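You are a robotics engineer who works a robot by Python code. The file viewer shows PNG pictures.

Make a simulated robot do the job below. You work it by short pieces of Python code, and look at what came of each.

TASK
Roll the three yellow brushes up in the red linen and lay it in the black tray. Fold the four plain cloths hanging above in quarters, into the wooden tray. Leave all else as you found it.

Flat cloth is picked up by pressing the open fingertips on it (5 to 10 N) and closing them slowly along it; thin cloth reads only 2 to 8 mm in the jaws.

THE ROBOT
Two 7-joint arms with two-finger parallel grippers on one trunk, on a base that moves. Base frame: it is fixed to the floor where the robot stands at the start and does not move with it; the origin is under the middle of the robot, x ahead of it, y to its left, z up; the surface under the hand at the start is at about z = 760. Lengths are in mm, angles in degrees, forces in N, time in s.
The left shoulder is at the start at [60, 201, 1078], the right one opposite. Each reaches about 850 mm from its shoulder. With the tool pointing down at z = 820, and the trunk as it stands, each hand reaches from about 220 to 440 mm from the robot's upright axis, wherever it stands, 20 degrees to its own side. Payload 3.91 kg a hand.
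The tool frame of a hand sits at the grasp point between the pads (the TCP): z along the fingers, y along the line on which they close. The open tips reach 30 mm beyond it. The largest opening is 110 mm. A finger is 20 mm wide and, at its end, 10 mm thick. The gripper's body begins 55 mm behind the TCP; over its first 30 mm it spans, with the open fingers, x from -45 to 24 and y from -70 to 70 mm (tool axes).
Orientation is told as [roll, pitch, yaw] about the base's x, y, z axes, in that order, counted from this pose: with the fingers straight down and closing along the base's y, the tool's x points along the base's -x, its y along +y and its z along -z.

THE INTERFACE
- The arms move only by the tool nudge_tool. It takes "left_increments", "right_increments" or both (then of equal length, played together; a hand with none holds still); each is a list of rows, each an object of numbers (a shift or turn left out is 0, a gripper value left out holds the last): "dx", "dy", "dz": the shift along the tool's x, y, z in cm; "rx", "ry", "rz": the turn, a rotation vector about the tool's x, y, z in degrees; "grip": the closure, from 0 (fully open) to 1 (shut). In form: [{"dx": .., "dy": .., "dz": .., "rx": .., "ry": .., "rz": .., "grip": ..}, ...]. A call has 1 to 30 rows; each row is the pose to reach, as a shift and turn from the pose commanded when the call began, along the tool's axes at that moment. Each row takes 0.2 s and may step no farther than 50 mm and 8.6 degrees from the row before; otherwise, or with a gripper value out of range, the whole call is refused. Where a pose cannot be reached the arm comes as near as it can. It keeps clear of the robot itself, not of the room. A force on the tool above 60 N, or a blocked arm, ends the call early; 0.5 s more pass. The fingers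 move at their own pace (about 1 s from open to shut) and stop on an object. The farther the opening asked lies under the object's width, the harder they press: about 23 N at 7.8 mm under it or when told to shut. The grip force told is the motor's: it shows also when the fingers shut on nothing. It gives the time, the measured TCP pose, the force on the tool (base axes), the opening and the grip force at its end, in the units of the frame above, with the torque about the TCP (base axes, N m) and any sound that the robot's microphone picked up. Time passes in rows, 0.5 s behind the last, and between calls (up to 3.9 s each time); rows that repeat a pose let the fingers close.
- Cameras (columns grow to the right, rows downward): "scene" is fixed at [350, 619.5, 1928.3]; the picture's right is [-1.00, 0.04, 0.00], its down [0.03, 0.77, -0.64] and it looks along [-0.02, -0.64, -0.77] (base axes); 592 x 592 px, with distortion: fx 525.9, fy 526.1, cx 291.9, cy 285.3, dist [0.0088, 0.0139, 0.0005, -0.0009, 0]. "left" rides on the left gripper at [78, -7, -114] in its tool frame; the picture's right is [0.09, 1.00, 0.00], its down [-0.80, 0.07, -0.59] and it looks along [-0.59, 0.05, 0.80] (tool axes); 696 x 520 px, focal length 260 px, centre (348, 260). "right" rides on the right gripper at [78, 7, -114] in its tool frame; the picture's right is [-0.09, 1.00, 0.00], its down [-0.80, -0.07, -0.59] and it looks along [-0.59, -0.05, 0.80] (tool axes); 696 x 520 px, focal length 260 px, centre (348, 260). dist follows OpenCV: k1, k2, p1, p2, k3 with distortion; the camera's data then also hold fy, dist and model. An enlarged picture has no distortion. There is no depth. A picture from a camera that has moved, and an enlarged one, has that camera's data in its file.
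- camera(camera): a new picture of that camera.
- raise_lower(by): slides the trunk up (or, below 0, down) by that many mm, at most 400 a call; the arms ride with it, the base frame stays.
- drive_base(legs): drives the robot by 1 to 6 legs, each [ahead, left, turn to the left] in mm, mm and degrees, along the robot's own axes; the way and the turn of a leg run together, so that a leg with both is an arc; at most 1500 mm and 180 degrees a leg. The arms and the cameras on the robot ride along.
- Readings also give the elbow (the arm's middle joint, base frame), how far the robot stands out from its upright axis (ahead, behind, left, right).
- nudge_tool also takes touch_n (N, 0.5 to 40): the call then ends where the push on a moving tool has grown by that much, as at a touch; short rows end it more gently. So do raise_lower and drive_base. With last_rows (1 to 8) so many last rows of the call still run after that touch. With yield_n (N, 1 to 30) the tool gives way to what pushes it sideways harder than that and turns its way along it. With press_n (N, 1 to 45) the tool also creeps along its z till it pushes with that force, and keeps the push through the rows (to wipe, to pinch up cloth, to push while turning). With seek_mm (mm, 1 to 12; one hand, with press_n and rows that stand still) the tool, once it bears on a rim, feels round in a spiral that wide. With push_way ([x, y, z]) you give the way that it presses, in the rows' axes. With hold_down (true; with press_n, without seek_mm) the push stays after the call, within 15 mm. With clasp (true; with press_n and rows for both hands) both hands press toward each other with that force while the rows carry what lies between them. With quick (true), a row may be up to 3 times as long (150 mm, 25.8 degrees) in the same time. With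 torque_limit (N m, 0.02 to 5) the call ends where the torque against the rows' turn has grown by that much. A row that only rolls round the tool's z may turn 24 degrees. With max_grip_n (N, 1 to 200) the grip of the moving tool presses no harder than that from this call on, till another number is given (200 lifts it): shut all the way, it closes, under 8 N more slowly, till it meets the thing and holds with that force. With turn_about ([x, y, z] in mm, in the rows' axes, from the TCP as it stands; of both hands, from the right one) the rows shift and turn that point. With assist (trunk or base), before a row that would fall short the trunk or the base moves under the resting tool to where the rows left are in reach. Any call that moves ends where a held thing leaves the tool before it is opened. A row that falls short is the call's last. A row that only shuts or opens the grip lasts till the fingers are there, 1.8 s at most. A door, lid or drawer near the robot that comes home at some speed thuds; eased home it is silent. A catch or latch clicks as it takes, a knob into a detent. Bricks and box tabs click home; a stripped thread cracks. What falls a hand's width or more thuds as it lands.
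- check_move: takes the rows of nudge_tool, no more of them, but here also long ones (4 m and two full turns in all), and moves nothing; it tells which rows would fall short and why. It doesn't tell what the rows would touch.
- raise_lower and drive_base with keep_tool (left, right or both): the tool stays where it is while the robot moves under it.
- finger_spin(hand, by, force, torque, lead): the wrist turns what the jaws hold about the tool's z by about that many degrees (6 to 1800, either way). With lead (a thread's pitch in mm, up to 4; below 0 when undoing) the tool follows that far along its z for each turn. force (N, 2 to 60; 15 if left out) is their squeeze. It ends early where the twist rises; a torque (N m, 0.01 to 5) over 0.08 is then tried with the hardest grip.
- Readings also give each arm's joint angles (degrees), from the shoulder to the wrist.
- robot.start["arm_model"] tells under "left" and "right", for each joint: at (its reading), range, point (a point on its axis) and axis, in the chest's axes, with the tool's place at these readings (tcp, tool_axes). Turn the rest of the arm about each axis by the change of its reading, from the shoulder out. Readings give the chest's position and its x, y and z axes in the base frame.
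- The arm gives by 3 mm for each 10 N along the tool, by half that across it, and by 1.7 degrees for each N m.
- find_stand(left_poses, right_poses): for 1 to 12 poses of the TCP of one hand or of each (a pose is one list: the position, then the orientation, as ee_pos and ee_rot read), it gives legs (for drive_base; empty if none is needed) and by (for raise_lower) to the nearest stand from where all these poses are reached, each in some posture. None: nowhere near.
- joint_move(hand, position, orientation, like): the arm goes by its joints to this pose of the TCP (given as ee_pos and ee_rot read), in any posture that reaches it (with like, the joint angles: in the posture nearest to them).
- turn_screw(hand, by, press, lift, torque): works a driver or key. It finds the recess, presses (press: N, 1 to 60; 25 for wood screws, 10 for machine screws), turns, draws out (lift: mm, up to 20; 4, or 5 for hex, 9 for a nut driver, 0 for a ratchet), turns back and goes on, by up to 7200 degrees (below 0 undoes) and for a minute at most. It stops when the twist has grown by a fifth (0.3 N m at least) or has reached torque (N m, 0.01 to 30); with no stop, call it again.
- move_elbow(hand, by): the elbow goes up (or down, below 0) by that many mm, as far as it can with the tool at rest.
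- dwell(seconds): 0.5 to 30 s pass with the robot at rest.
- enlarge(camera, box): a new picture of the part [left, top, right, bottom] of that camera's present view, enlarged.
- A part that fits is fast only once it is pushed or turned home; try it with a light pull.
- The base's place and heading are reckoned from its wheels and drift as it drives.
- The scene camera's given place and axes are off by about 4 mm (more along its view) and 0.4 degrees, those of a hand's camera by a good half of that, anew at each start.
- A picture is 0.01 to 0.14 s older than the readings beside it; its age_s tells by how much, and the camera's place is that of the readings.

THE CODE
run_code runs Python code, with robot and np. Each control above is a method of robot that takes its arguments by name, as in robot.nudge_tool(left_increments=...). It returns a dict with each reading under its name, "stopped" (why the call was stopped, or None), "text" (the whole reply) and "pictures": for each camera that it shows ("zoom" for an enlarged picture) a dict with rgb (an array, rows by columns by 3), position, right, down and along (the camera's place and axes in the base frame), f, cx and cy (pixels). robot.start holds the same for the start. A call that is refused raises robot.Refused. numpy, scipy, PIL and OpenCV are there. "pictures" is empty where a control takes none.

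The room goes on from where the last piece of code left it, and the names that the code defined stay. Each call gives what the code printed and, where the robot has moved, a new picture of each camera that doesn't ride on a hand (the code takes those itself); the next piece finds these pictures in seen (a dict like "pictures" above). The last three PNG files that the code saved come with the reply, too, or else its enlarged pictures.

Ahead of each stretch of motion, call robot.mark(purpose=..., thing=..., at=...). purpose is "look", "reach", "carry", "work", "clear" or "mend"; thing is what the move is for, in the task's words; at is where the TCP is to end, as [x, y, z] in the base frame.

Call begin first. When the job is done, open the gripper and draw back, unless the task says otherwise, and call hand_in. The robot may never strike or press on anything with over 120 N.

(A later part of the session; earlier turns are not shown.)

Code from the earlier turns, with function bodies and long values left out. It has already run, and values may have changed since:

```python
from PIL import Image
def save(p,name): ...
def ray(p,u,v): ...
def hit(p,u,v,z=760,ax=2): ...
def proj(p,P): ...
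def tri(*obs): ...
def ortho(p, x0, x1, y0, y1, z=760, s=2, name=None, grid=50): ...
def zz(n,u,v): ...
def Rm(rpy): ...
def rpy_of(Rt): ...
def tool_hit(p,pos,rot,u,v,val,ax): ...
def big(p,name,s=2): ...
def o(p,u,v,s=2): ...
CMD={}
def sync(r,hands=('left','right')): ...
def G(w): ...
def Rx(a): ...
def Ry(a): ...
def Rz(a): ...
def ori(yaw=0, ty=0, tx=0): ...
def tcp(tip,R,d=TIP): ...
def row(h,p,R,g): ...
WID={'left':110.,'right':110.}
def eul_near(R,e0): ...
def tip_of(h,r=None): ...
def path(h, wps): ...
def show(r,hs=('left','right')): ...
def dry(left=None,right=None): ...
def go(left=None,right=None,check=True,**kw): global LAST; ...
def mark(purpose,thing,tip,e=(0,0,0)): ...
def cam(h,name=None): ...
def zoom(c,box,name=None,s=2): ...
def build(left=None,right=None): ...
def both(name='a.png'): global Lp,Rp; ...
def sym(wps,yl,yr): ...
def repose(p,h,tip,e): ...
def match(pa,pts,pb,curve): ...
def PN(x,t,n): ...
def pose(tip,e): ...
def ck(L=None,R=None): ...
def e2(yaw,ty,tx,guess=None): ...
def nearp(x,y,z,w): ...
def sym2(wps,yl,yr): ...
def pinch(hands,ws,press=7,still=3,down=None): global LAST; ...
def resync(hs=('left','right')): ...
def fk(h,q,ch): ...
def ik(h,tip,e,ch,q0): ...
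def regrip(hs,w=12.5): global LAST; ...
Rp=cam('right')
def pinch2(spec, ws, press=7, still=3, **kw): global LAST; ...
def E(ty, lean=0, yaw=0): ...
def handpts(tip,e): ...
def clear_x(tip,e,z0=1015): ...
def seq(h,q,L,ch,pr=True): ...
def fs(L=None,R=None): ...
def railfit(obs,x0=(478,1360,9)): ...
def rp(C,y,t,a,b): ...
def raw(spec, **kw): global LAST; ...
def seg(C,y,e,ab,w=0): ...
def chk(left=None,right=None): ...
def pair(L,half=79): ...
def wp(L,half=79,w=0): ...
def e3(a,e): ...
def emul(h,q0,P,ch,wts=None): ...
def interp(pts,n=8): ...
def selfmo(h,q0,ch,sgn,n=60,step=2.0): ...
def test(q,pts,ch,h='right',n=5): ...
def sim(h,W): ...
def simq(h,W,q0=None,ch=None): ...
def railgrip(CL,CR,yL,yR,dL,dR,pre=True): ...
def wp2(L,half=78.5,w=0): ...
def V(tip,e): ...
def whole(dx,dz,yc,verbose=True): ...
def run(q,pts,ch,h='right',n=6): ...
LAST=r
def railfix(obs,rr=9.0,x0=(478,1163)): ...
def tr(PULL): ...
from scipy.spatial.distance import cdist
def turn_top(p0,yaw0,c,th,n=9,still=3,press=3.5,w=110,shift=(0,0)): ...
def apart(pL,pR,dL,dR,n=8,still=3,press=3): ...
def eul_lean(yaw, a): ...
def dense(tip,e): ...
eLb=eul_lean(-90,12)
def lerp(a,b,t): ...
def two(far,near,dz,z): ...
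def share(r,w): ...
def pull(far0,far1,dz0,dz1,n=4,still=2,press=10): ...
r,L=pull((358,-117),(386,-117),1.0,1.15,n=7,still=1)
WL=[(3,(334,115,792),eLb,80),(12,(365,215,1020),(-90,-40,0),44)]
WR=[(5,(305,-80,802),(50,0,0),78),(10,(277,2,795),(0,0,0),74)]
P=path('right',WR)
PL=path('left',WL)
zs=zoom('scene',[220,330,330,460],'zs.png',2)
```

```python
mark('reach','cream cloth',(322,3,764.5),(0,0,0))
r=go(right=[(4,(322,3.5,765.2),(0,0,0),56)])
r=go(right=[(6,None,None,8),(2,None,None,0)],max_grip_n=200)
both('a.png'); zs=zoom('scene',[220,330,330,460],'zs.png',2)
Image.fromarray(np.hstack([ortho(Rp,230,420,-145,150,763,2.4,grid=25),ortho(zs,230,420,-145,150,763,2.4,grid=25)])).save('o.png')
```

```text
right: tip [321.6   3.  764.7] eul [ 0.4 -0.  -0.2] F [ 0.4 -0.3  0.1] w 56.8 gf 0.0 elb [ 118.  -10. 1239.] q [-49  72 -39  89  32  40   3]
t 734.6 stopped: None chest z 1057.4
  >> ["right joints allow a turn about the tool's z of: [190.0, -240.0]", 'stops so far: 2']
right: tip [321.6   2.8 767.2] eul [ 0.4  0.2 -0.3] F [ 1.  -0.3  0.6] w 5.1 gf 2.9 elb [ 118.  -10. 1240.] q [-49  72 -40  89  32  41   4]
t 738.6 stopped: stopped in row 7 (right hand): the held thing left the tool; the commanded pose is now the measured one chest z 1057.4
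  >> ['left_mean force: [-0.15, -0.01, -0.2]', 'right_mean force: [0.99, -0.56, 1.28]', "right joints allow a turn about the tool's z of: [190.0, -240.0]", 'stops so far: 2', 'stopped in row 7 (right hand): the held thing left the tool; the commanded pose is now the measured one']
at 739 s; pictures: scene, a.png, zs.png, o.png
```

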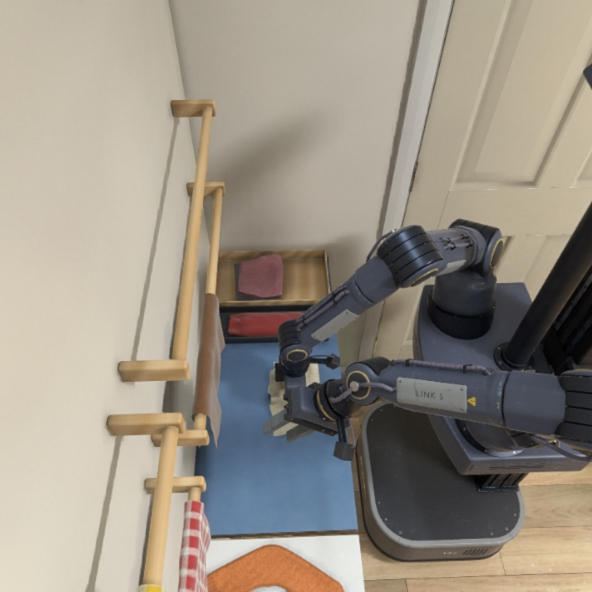

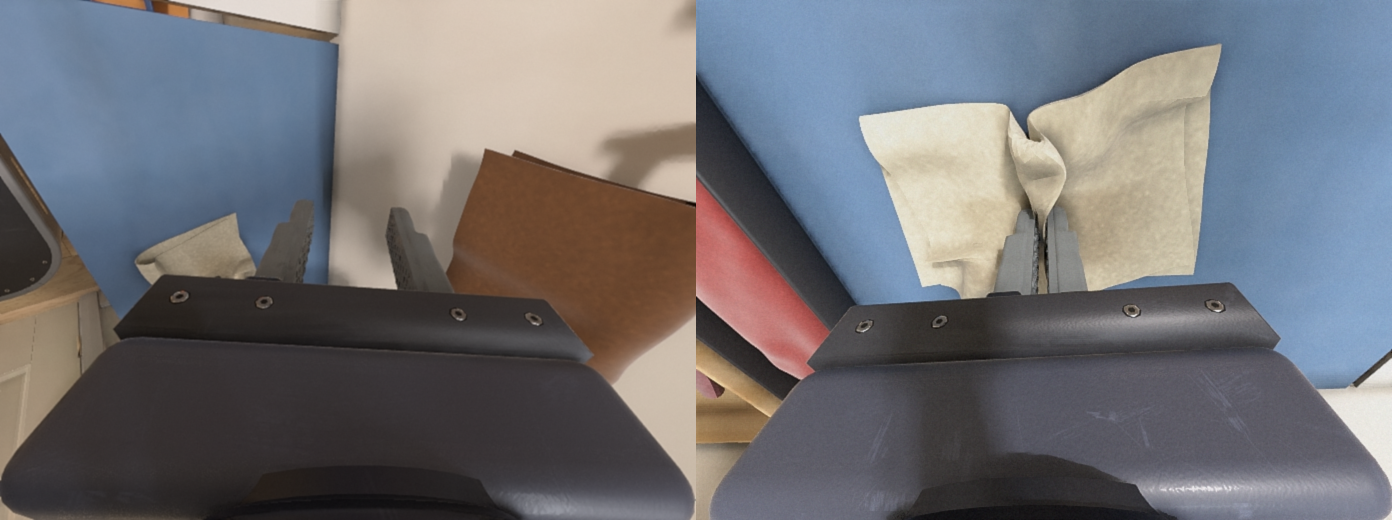

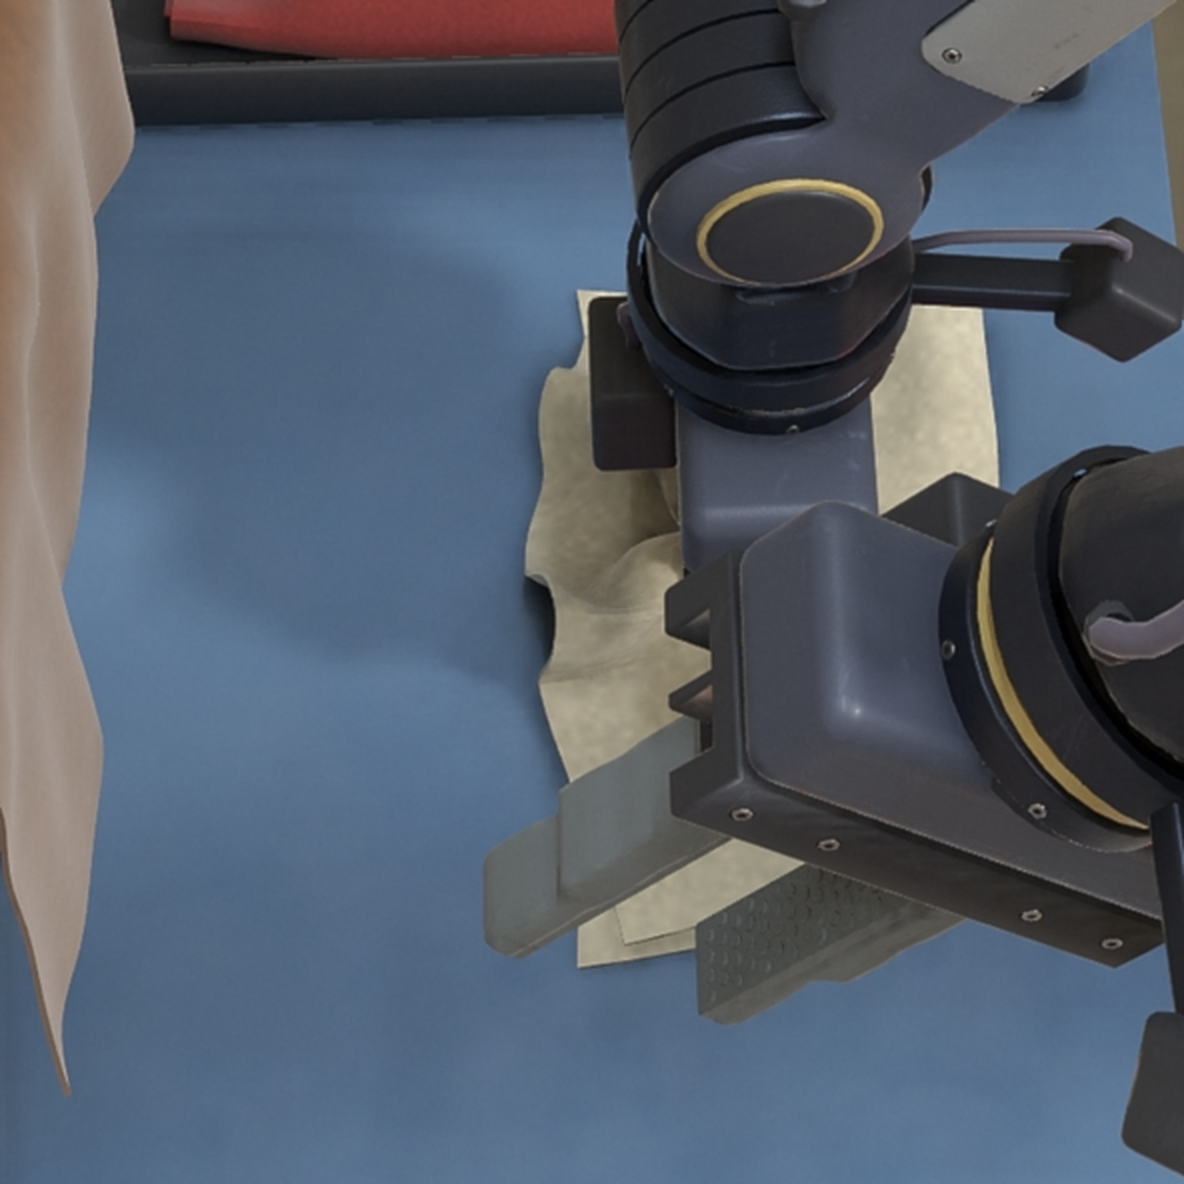

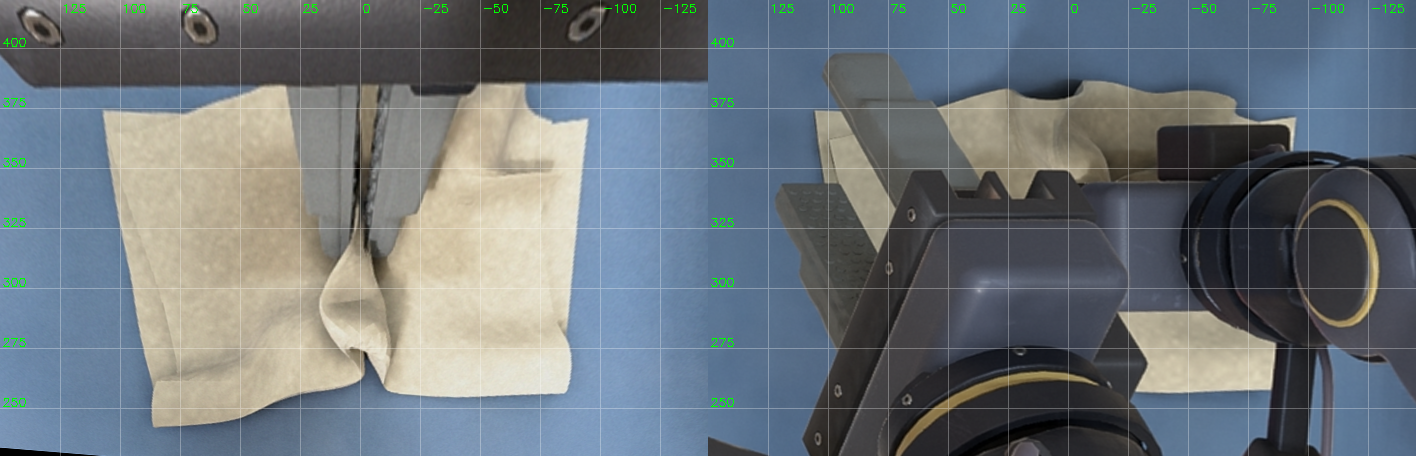

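```python
WID['right']=0; CMD['right'][2]=G(0)
mark('work','cream cloth',(330,-10,900),(-8,-3,0))
r=go(right=[(3,(322,3,795),(0,0,0),0),(7,(330,-10,900),(-8,-3,0),0)])
both('a.png'); zs=zoom('scene',[230,330,340,440],'zs.png',2)
zl=zoom('left',[90,200,290,320],'zl.png',1)
```

```text
right: tip [330.5 -10.5 899.7] eul [-7.9 -3.1 -0.2] F [ 1.  -0.3 -0.2] w 5.1 gf 2.1 elb [  57.  -33. 1309.] q [-59  58 -50  91  27  53  13]
t 740.9 stopped: None chest z 1057.0
  >> ["right joints allow a turn about the tool's z of: [180.0, -240.0]", 'stops so far: 2']
at 742 s; pictures: scene, a.png, zs.png, zl.png
```

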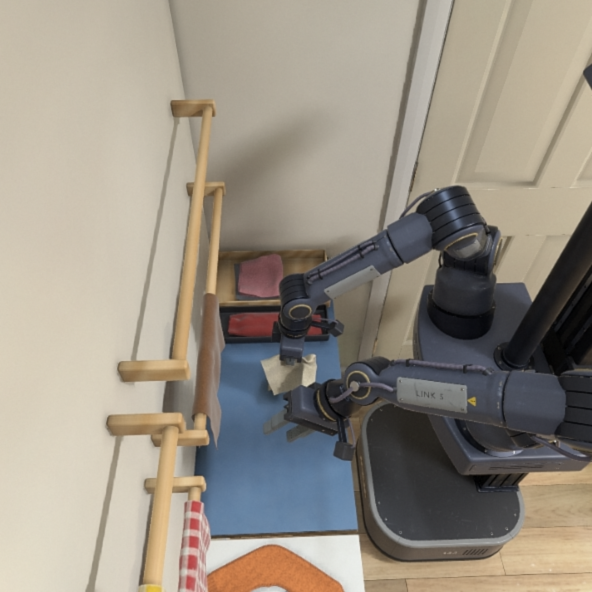

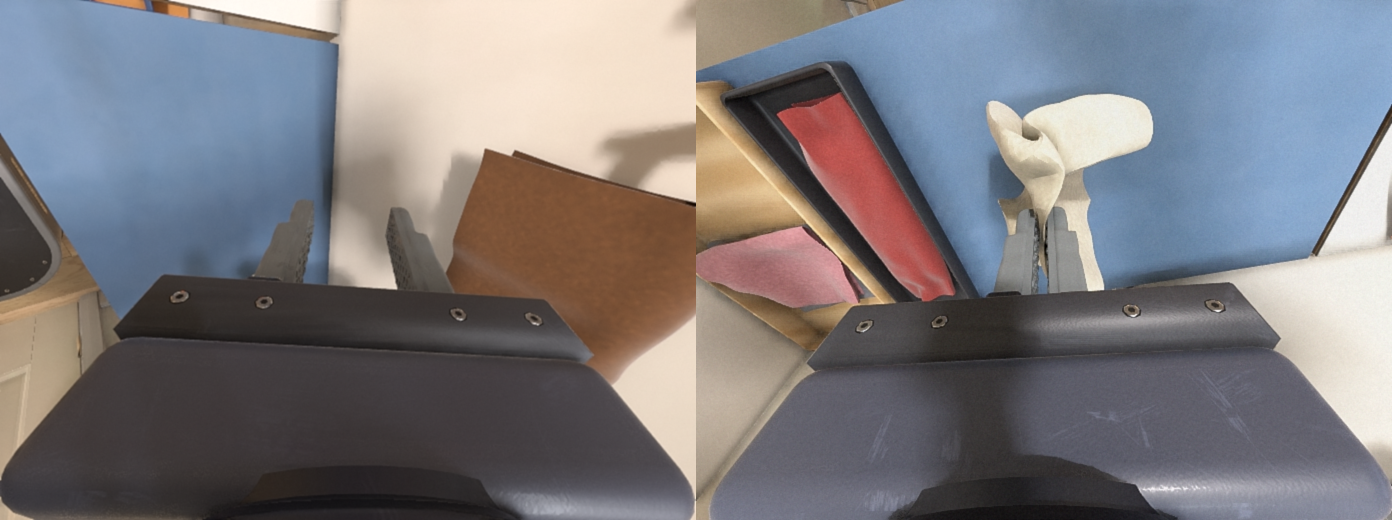

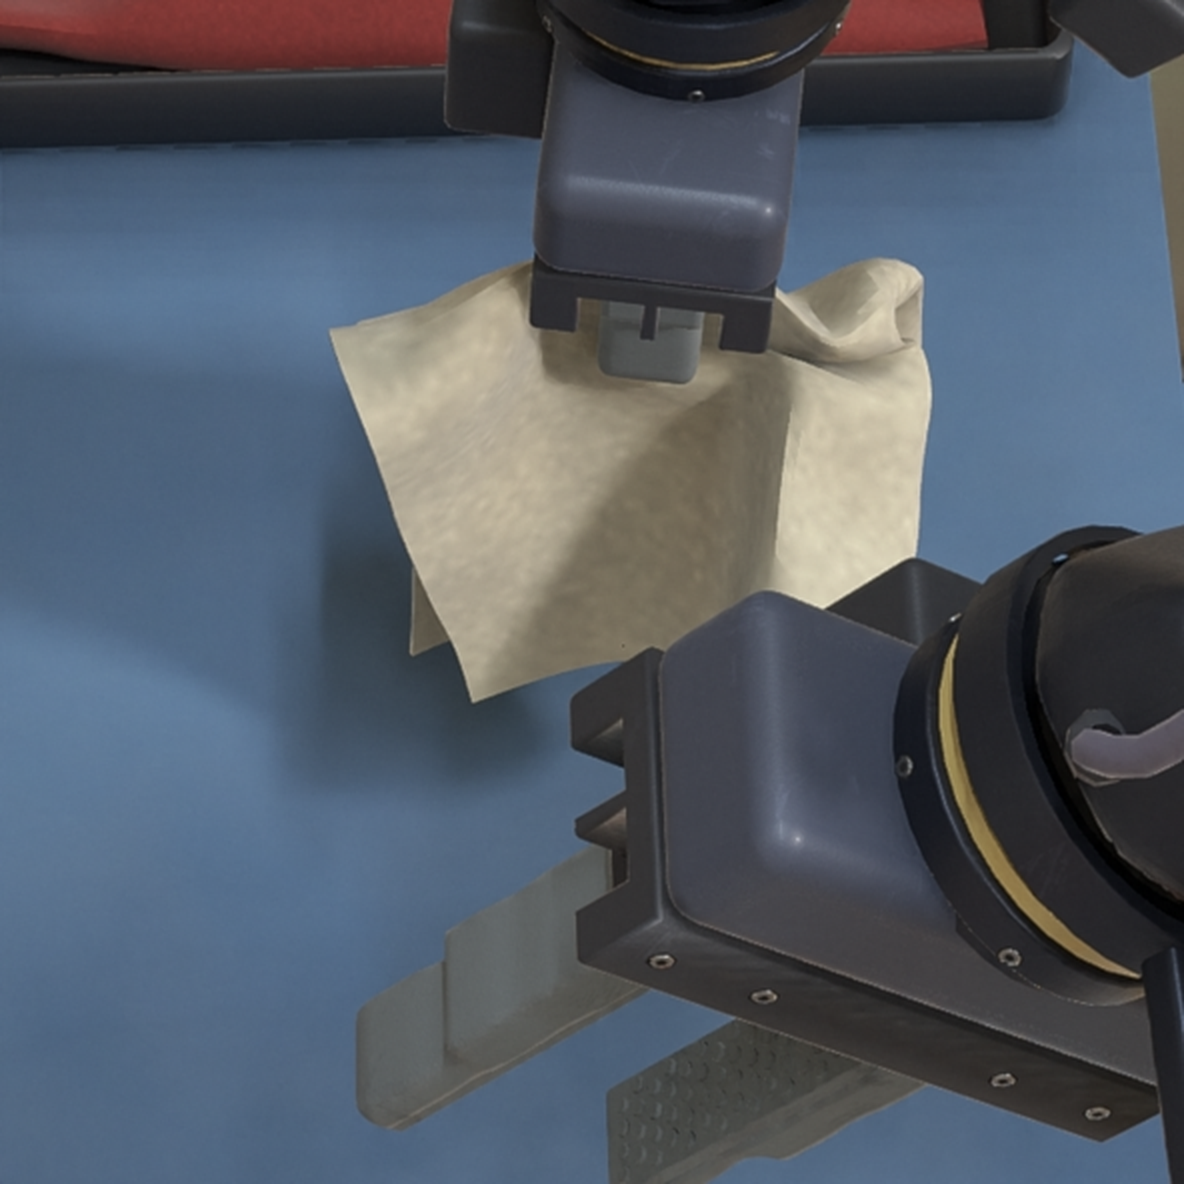

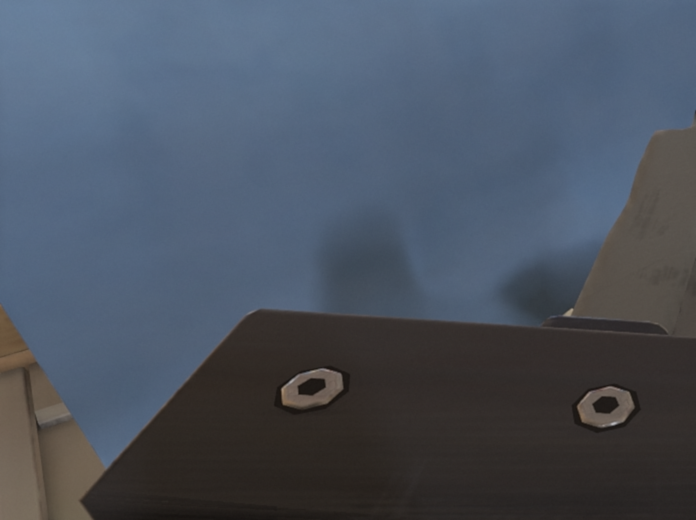

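```python
zr=zoom('right',[250,70,490,300],'zr.png',2)
CARRY=[(7,(352,-190,930),(-48,-12,-4),0),(7,(392,-356,905),(-90,-20,-6),0)]
LAYT=[(3,(388,-360,878),(-90,-22,-7),0),(4,(345,-360,852),(-90,-23,-8),0),(4,(300,-360,820),(-90,-24,-9),0),(3,(268,-360,797),(-90,-24,-10),0),(2,(256,-360,787),(-90,-24,-10),0)]
sim('right',CARRY+LAYT)
P=handpts((256,-360,787),(-90,-24,-10)); print(P.min(0).round(),P.max(0).round())
```

```text
right elb y -386..-37 x<=133 z>=1290 end [  70. -386. 1290.] qend [ 30  33   2 128  38 -22  15] qmin [-59  31 -70  92  27 -22   1] qmax [ 30  57   2 128  63  52  35]
[  99. -415.  831.] [ 285. -226. 1066.]
at 742 s; pictures: zr.png
```

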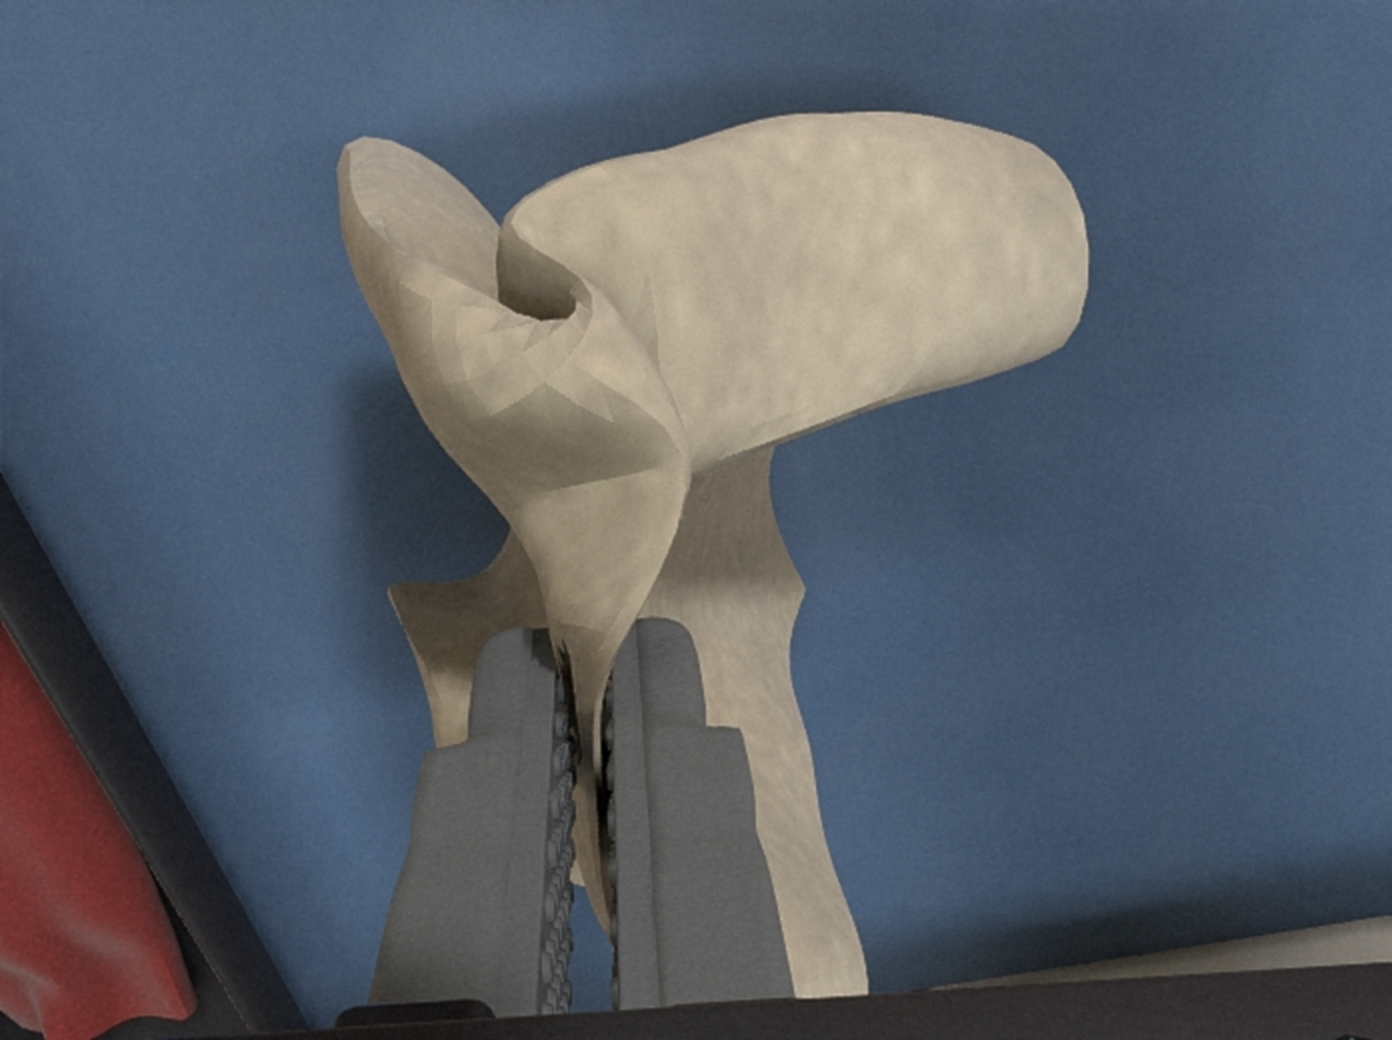

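```python
def lay_near(l0,l1,l2,y=-358,t=-20,mid=(-48,-12,-4)):
    C_=[(7,(352,-190,932),mid,0),(7,(394,y+4,915),(-90,t+2,l0),0)]
    L_=[(3,(388,y,884),(-90,t,l0),0),(4,(343,y,855),(-90,t,(l0+l1)/2),0),(4,(297,y,823),(-90,t,l1),0),(3,(264,y,800),(-90,t,l2),0),(2,(251,y,791),(-90,t,l2),0)]
    return C_,L_
for a in [(-6,-12,-14),(-10,-14,-16),(-12,-16,-18),(-14,-14,-14),(-16,-16,-16),(-3,-12,-16)]:
    for mid in [(-48,-12,-4),(-48,-4,-10)]:
        C_,L_=lay_near(*a,mid=mid); print(a,mid,end=' '); sim('right',C_+L_)
```

```text
(-6, -12, -14) (-48, -12, -4) right elb y -329..-37 x<=135 z>=1305 end [  97. -329. 1307.] qend [ 10  35 -16 128  44 -19  17] qmin [-59  34 -71  92  27 -19   8] qmax [ 10  57 -16 128  60  52  38]
(-6, -12, -14) (-48, -4, -10) right elb y -328..-33 x<=135 z>=1306 end [  97. -329. 1308.] qend [ 10  35 -16 128  44 -19  17] qmin [-59  34 -73  91  25 -19   9] qmax [ 10  58 -16 128  59  56  40]
(-10, -14, -16) (-48, -12, -4) right elb y -312..-37 x<=135 z>=1303 end [ 106. -313. 1308.] qend [  5  36 -20 128  42 -20  21] qmin [-59  36 -72  92  27 -20  14] qmax [  5  57 -20 128  56  52  40]
(-10, -14, -16) (-48, -4, -10) right elb y -311..-33 x<=135 z>=1303 end [ 107. -312. 1308.] qend [  5  36 -20 128  42 -20  22] qmin [-59  36 -74  91  25 -20  15] qmax [  5  58 -20 128  55  56  41]
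(-12, -16, -18) (-48, -12, -4) right elb y -296..-37 x<=135 z>=1301 end [ 115. -297. 1308.] qend [  1  38 -24 129  41 -21  25] qmin [-59  37 -73  92  27 -21  15] qmax [  1  57 -24 129  54  52  41]
(-12, -16, -18) (-48, -4, -10) right elb y -295..-34 x<=135 z>=1301 end [ 115. -295. 1308.] qend [  0  38 -24 129  40 -21  25] qmin [-59  38 -74  91  25 -21  15] qmax [  0  58 -24 129  53  56  42]
(-14, -14, -14) (-48, -12, -4) right elb y -318..-38 x<=136 z>=1298 end [ 102. -318. 1309.] qend [  7  35 -20 128  40 -17  22] qmin [-59  35 -74  92  27 -17  14] qmax [  7  57 -20 128  53  52  42]
(-14, -14, -14) (-48, -4, -10) right elb y -316..-34 x<=135 z>=1298 end [ 102. -317. 1310.] qend [  6  35 -20 128  40 -17  23] qmin [-58  35 -75  91  26 -17  15] qmax [  6  58 -20 128  52  56  43]
(-16, -16, -16) (-48, -12, -4) right elb y -303..-38 x<=136 z>=1295 end [ 110. -303. 1309.] qend [  2  37 -23 128  39 -19  26] qmin [-58  37 -75  92  27 -19  14] qmax [  2  57 -23 128  52  52  42]
(-16, -16, -16) (-48, -4, -10) right elb y -301..-34 x<=135 z>=1295 end [ 111. -301. 1310.] qend [  2  37 -24 128  38 -18  26] qmin [-58  37 -76  91  26 -18  15] qmax [  2  58 -24 128  50  56  44]
(-3, -12, -16) (-48, -12, -4) right elb y -324..-36 x<=135 z>=1306 end [ 102. -324. 1306.] qend [  9  35 -16 128  45 -21  16] qmin [-59  35 -70  92  27 -21   6] qmax [  9  57 -16 128  62  52  37]
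(-3, -12, -16) (-48, -4, -10) right elb y -323..-33 x<=135 z>=1306 end [ 102. -324. 1307.] qend [  8  35 -16 128  45 -21  17] qmin [-59  35 -72  91  25 -21   7] qmax [  8  58 -16 128  62  56  38]
at 742 s; pictures: none, as the robot has not moved
```

```python
C_,L_=lay_near(-6,-12,-14)
mark('carry','cream cloth',(251,-358,791),(-90,-20,-14))
r=go(right=[(8,)+C_[0][1:],(8,)+C_[1][1:]])
both('a.png'); z=zoom('scene',[205,205,335,335],'z.png')
zr=zoom('right',[200,40,540,300],'zr.png',1)
```

```text
right: tip [ 394.6 -354.6  914. ] eul [-89.8 -18.1  -5.8] F [ 1.2 -0.3  0.1] w 5.1 gf 2.4 elb [ 129. -154. 1309.] q [-31  50 -70  95  46  40  37]
t 745.6 stopped: None chest z 1057.0
  >> ["right joints allow a turn about the tool's z of: [150.0, -280.0]", 'stops so far: 2']
at 747 s; pictures: scene, a.png, z.png, zr.png
```

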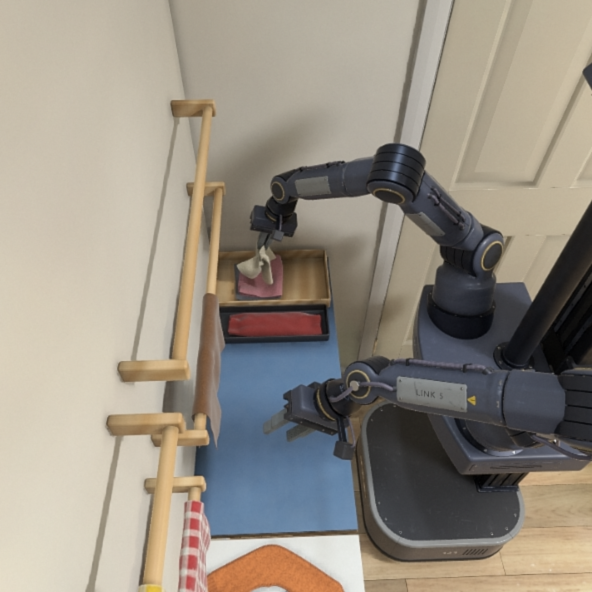

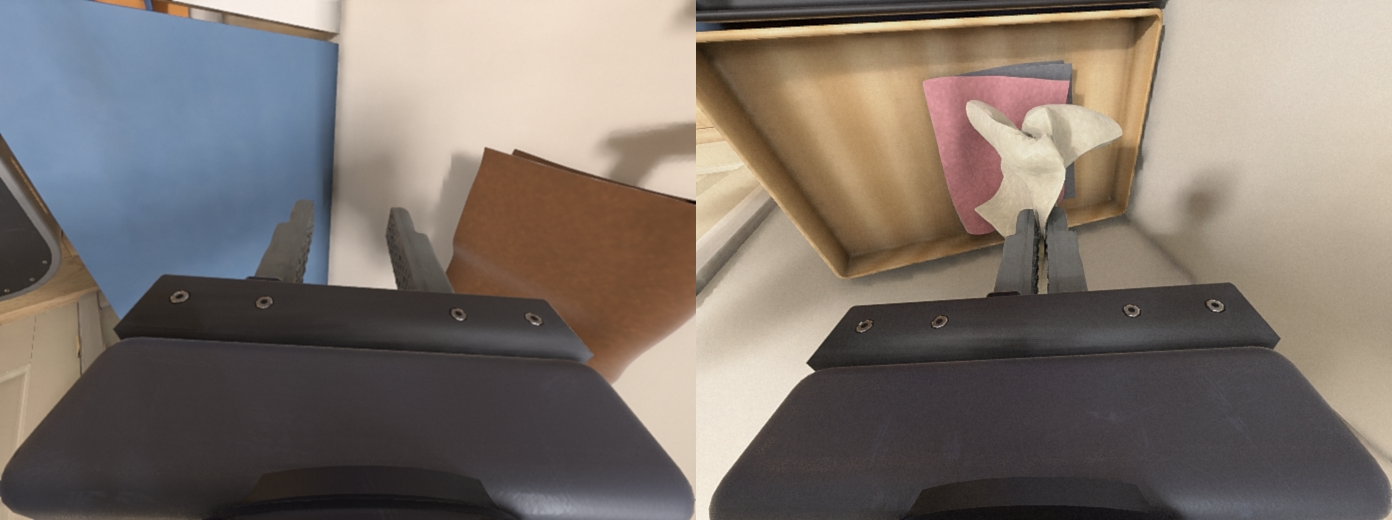

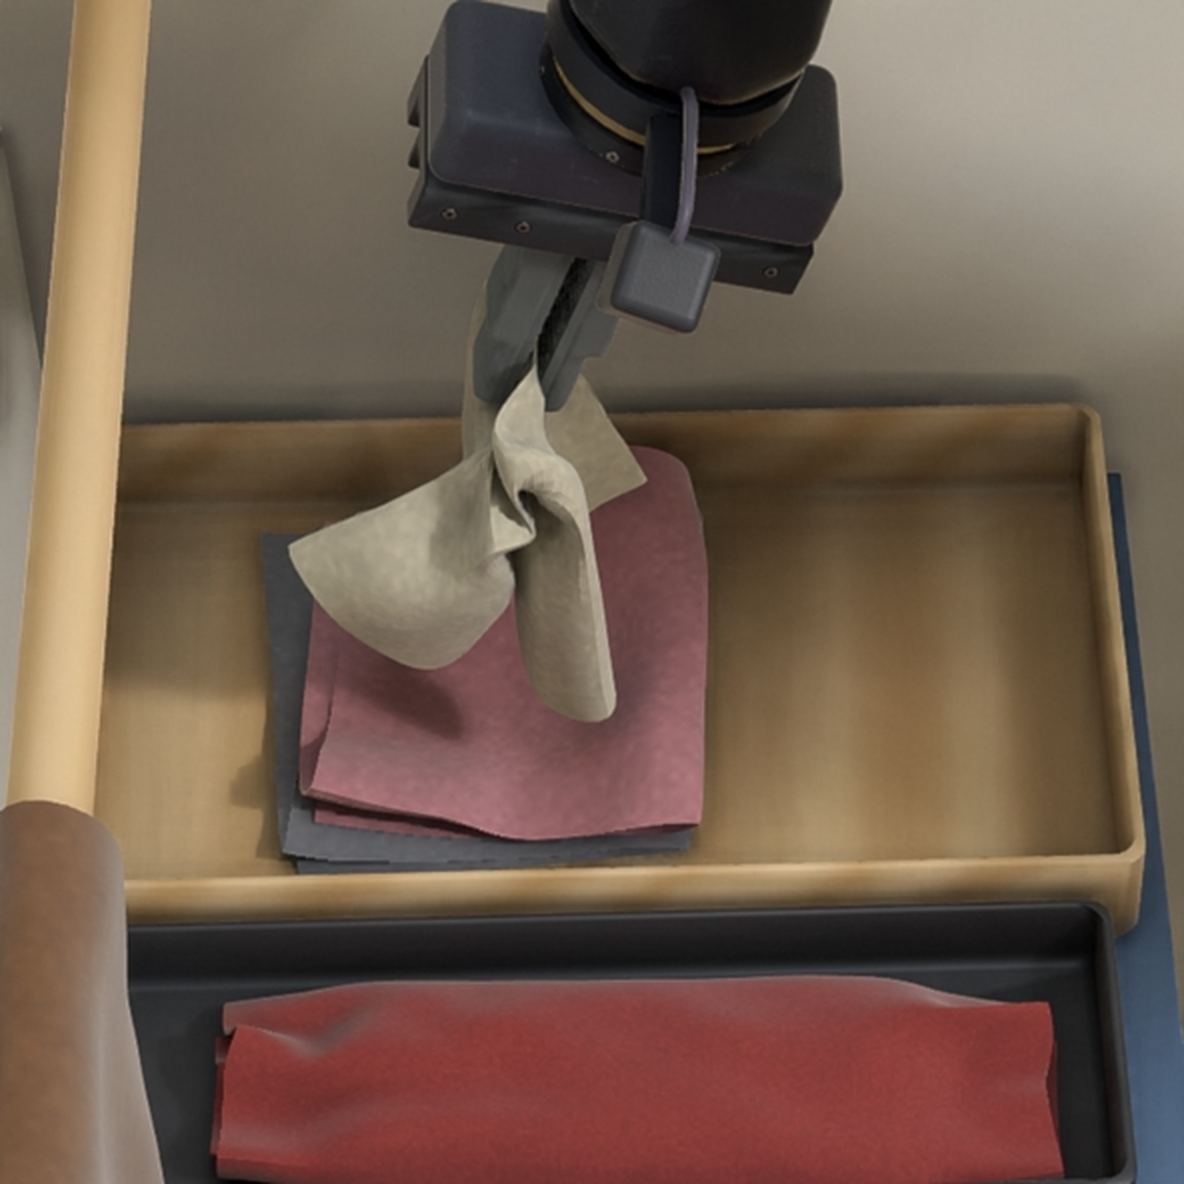

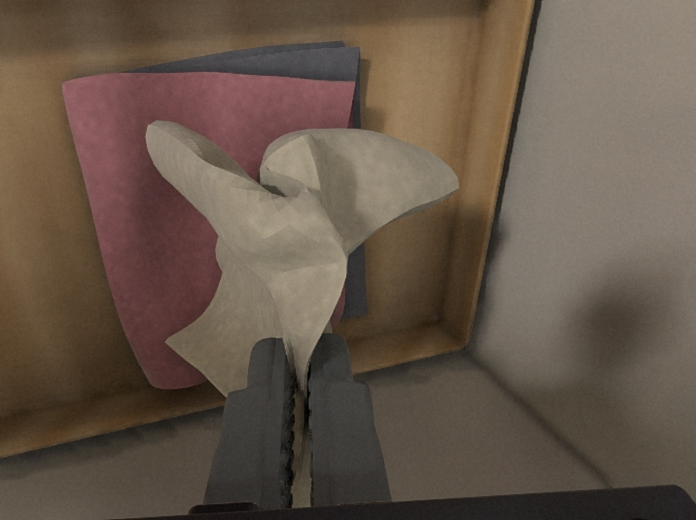

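```python
print('right fold end',tri(o(z,605,716),o(zr,150,124,1)))
print('flare corner',tri(o(z,647,483),o(zr,166,342,1)))
print('left tip',tri(o(z,290,550),o(zr,458,185,1)))
print('pink corner',tri(o(z,700,822),o(zr,63,80,1)), 'pink far',tri(o(z,302,790),o(zr,354,82,1)))
zs=zoom('scene',[230,235,290,295],'zs.png',2)
```

```text
right fold end (array([ 370.6, -300.1,  830.3]), [0.8, 0.8])
flare corner (array([ 356.6, -366.5,  860.3]), [0.3, 0.3])
left tip (array([ 460.6, -319. ,  885.8]), [1.2, 1.2])
pink corner (array([ 344. , -289.2,  792. ]), [0.2, 0.2]) pink far (array([ 462.3, -300.9,  796.3]), [2.5, 2.5])
at 747 s; pictures: zs.png
```

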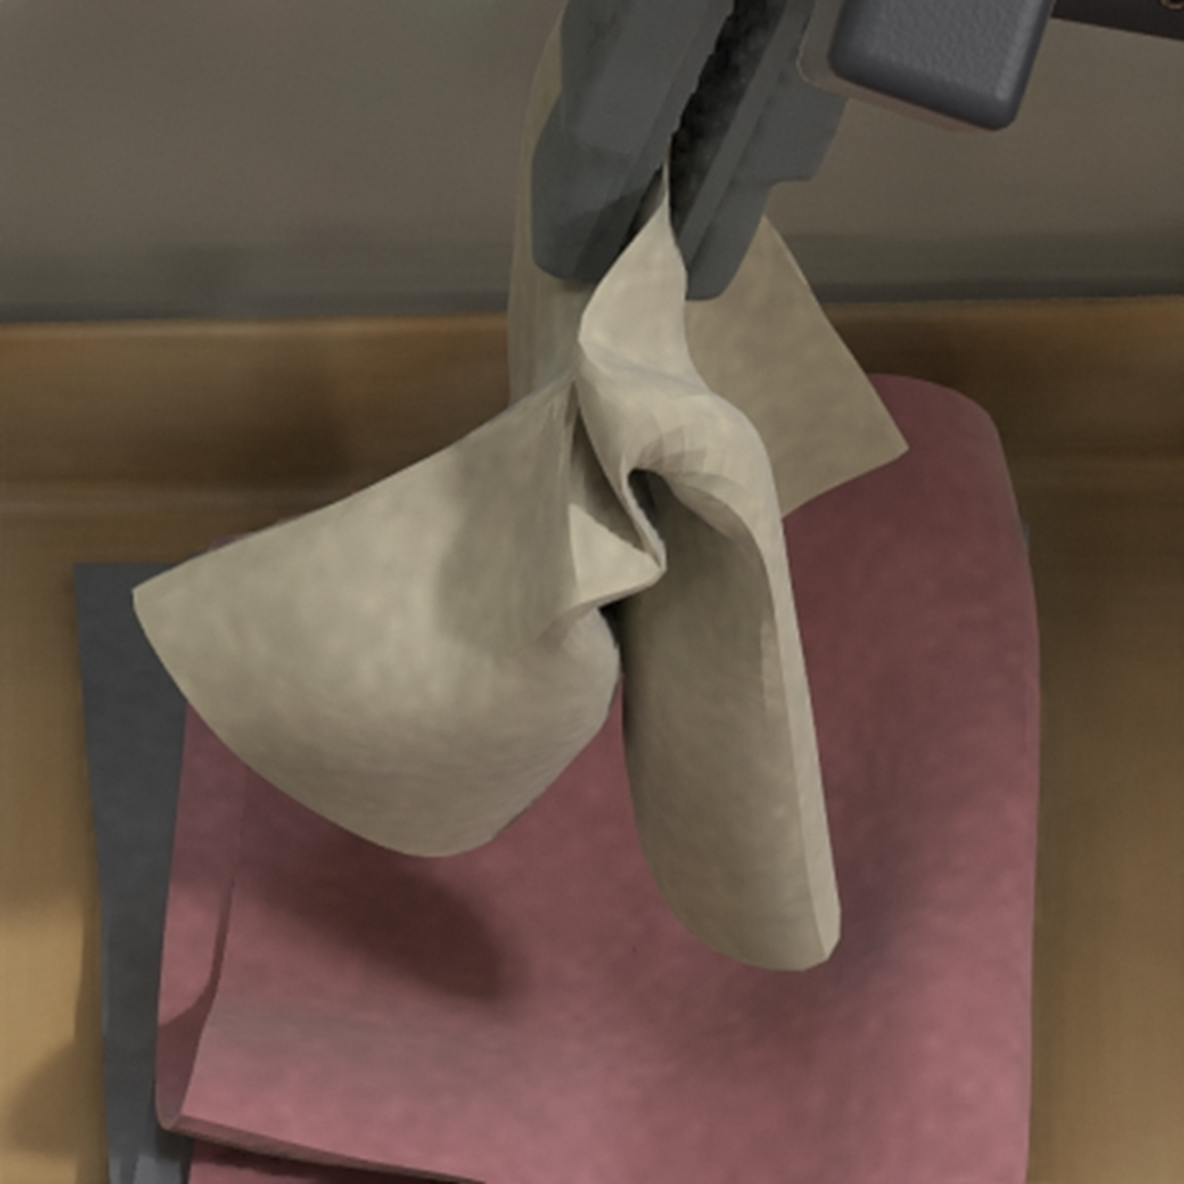

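```python
y=-356
L_=[(3,(393,y,892),(-90,-20,-7),0),(3,(360,y,871),(-90,-22,-9),0),(3,(326,y,845),(-90,-24,-11),0),(3,(293,y,818),(-90,-25,-13),0),(3,(268,y,800),(-90,-25,-14),0),(2,(258,y,794),(-90,-25,-14),0)]
sim('right',L_)
E_,Q,P=simq('right',L_)
if E_[:,1].min()>-340:
    r=go(right=L_)
    both('a.png'); z=zoom('scene',[235,215,345,325],'z.png')
    zr=zoom('right',[220,40,600,300],'zr.png',2)
```

```text
right elb y -361..-154 x<=135 z>=1298 end [  85. -362. 1298.] qend [ 21  34  -5 130  35 -26  21] qmin [-30  32 -69  96  35 -26   6] qmax [ 21  50  -5 130  61  39  37]
at 747 s; pictures: none, as the robot has not moved
```

```python
for l,t in [(-16,-24),(-18,-24),(-18,-25),(-20,-25),(-16,-22)]:
    L_=[(3,(393,y,892),(-90,-19,-9),0),(3,(360,y,871),(-90,-20,l+5),0),(3,(326,y,845),(-90,t+3,l+3),0),(3,(293,y,818),(-90,t+1,l+1),0),(3,(268,y,801),(-90,t,l),0),(2,(258,y,795),(-90,t,l),0)]
    print(l,t,end=' '); sim('right',L_)
```

```text
-16 -24 right elb y -336..-148 x<=137 z>=1300 end [  97. -336. 1304.] qend [ 12  35 -13 130  36 -25  24] qmin [-31  34 -70  96  36 -25  12] qmax [ 12  52 -13 130  58  39  37]
-18 -24 right elb y -320..-147 x<=137 z>=1300 end [ 107. -321. 1305.] qend [  7  36 -17 130  35 -27  27] qmin [-32  35 -69  96  35 -27  15] qmax [  7  52 -17 130  56  39  37]
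-18 -25 right elb y -327..-147 x<=137 z>=1300 end [ 105. -328. 1303.] qend [ 10  36 -15 131  33 -28  28] qmin [-32  35 -69  96  33 -28  15] qmax [ 10  52 -15 131  56  39  37]
-20 -25 right elb y -311..-140 x<=137 z>=1300 end [ 114. -312. 1303.] qend [  5  38 -19 131  32 -29  30] qmin [-33  36 -69  96  32 -29  18] qmax [  5  52 -19 131  55  39  37]
-16 -22 right elb y -320..-148 x<=137 z>=1300 end [ 102. -321. 1308.] qend [  7  35 -17 129  40 -22  22] qmin [-31  35 -70  96  40 -22  13] qmax [  7  52 -17 129  57  39  37]
at 747 s; pictures: none, as the robot has not moved
```

```python
l,t=-16,-23
L_=[(3,(393,y,892),(-90,-19,-8),0),(3,(360,y,871),(-90,-20,-10),0),(3,(326,y,845),(-90,-21,-12),0),(3,(293,y,818),(-90,t+1,l+1),0),(3,(268,y,801),(-90,t,l),0),(2,(258,y,795),(-90,t,l),0)]
sim('right',L_)
r=go(right=L_)
both('a.png'); z=zoom('scene',[235,215,345,325],'z.png')
zr=zoom('right',[220,40,600,300],'zr.png',2)
```

```text
right elb y -330..-152 x<=137 z>=1301 end [  99. -331. 1306.] qend [ 10  35 -14 129  38 -24  23] qmin [-31  34 -69  96  38 -24  11] qmax [ 10  51 -14 129  59  39  37]
right: tip [ 258.8 -356.8  794.2] eul [-90.1 -23.3 -15.7] F [1.2 0.  0. ] w 5.1 gf 2.3 elb [  98. -330. 1306.] q [ 10  35 -15 129  36 -24  25]
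t 750.4 stopped: None chest z 1057.3
  >> ["right joints allow a turn about the tool's z of: [240.0, -350.0]", 'stops so far: 2']
at 751 s; pictures: scene, a.png, z.png, zr.png
```

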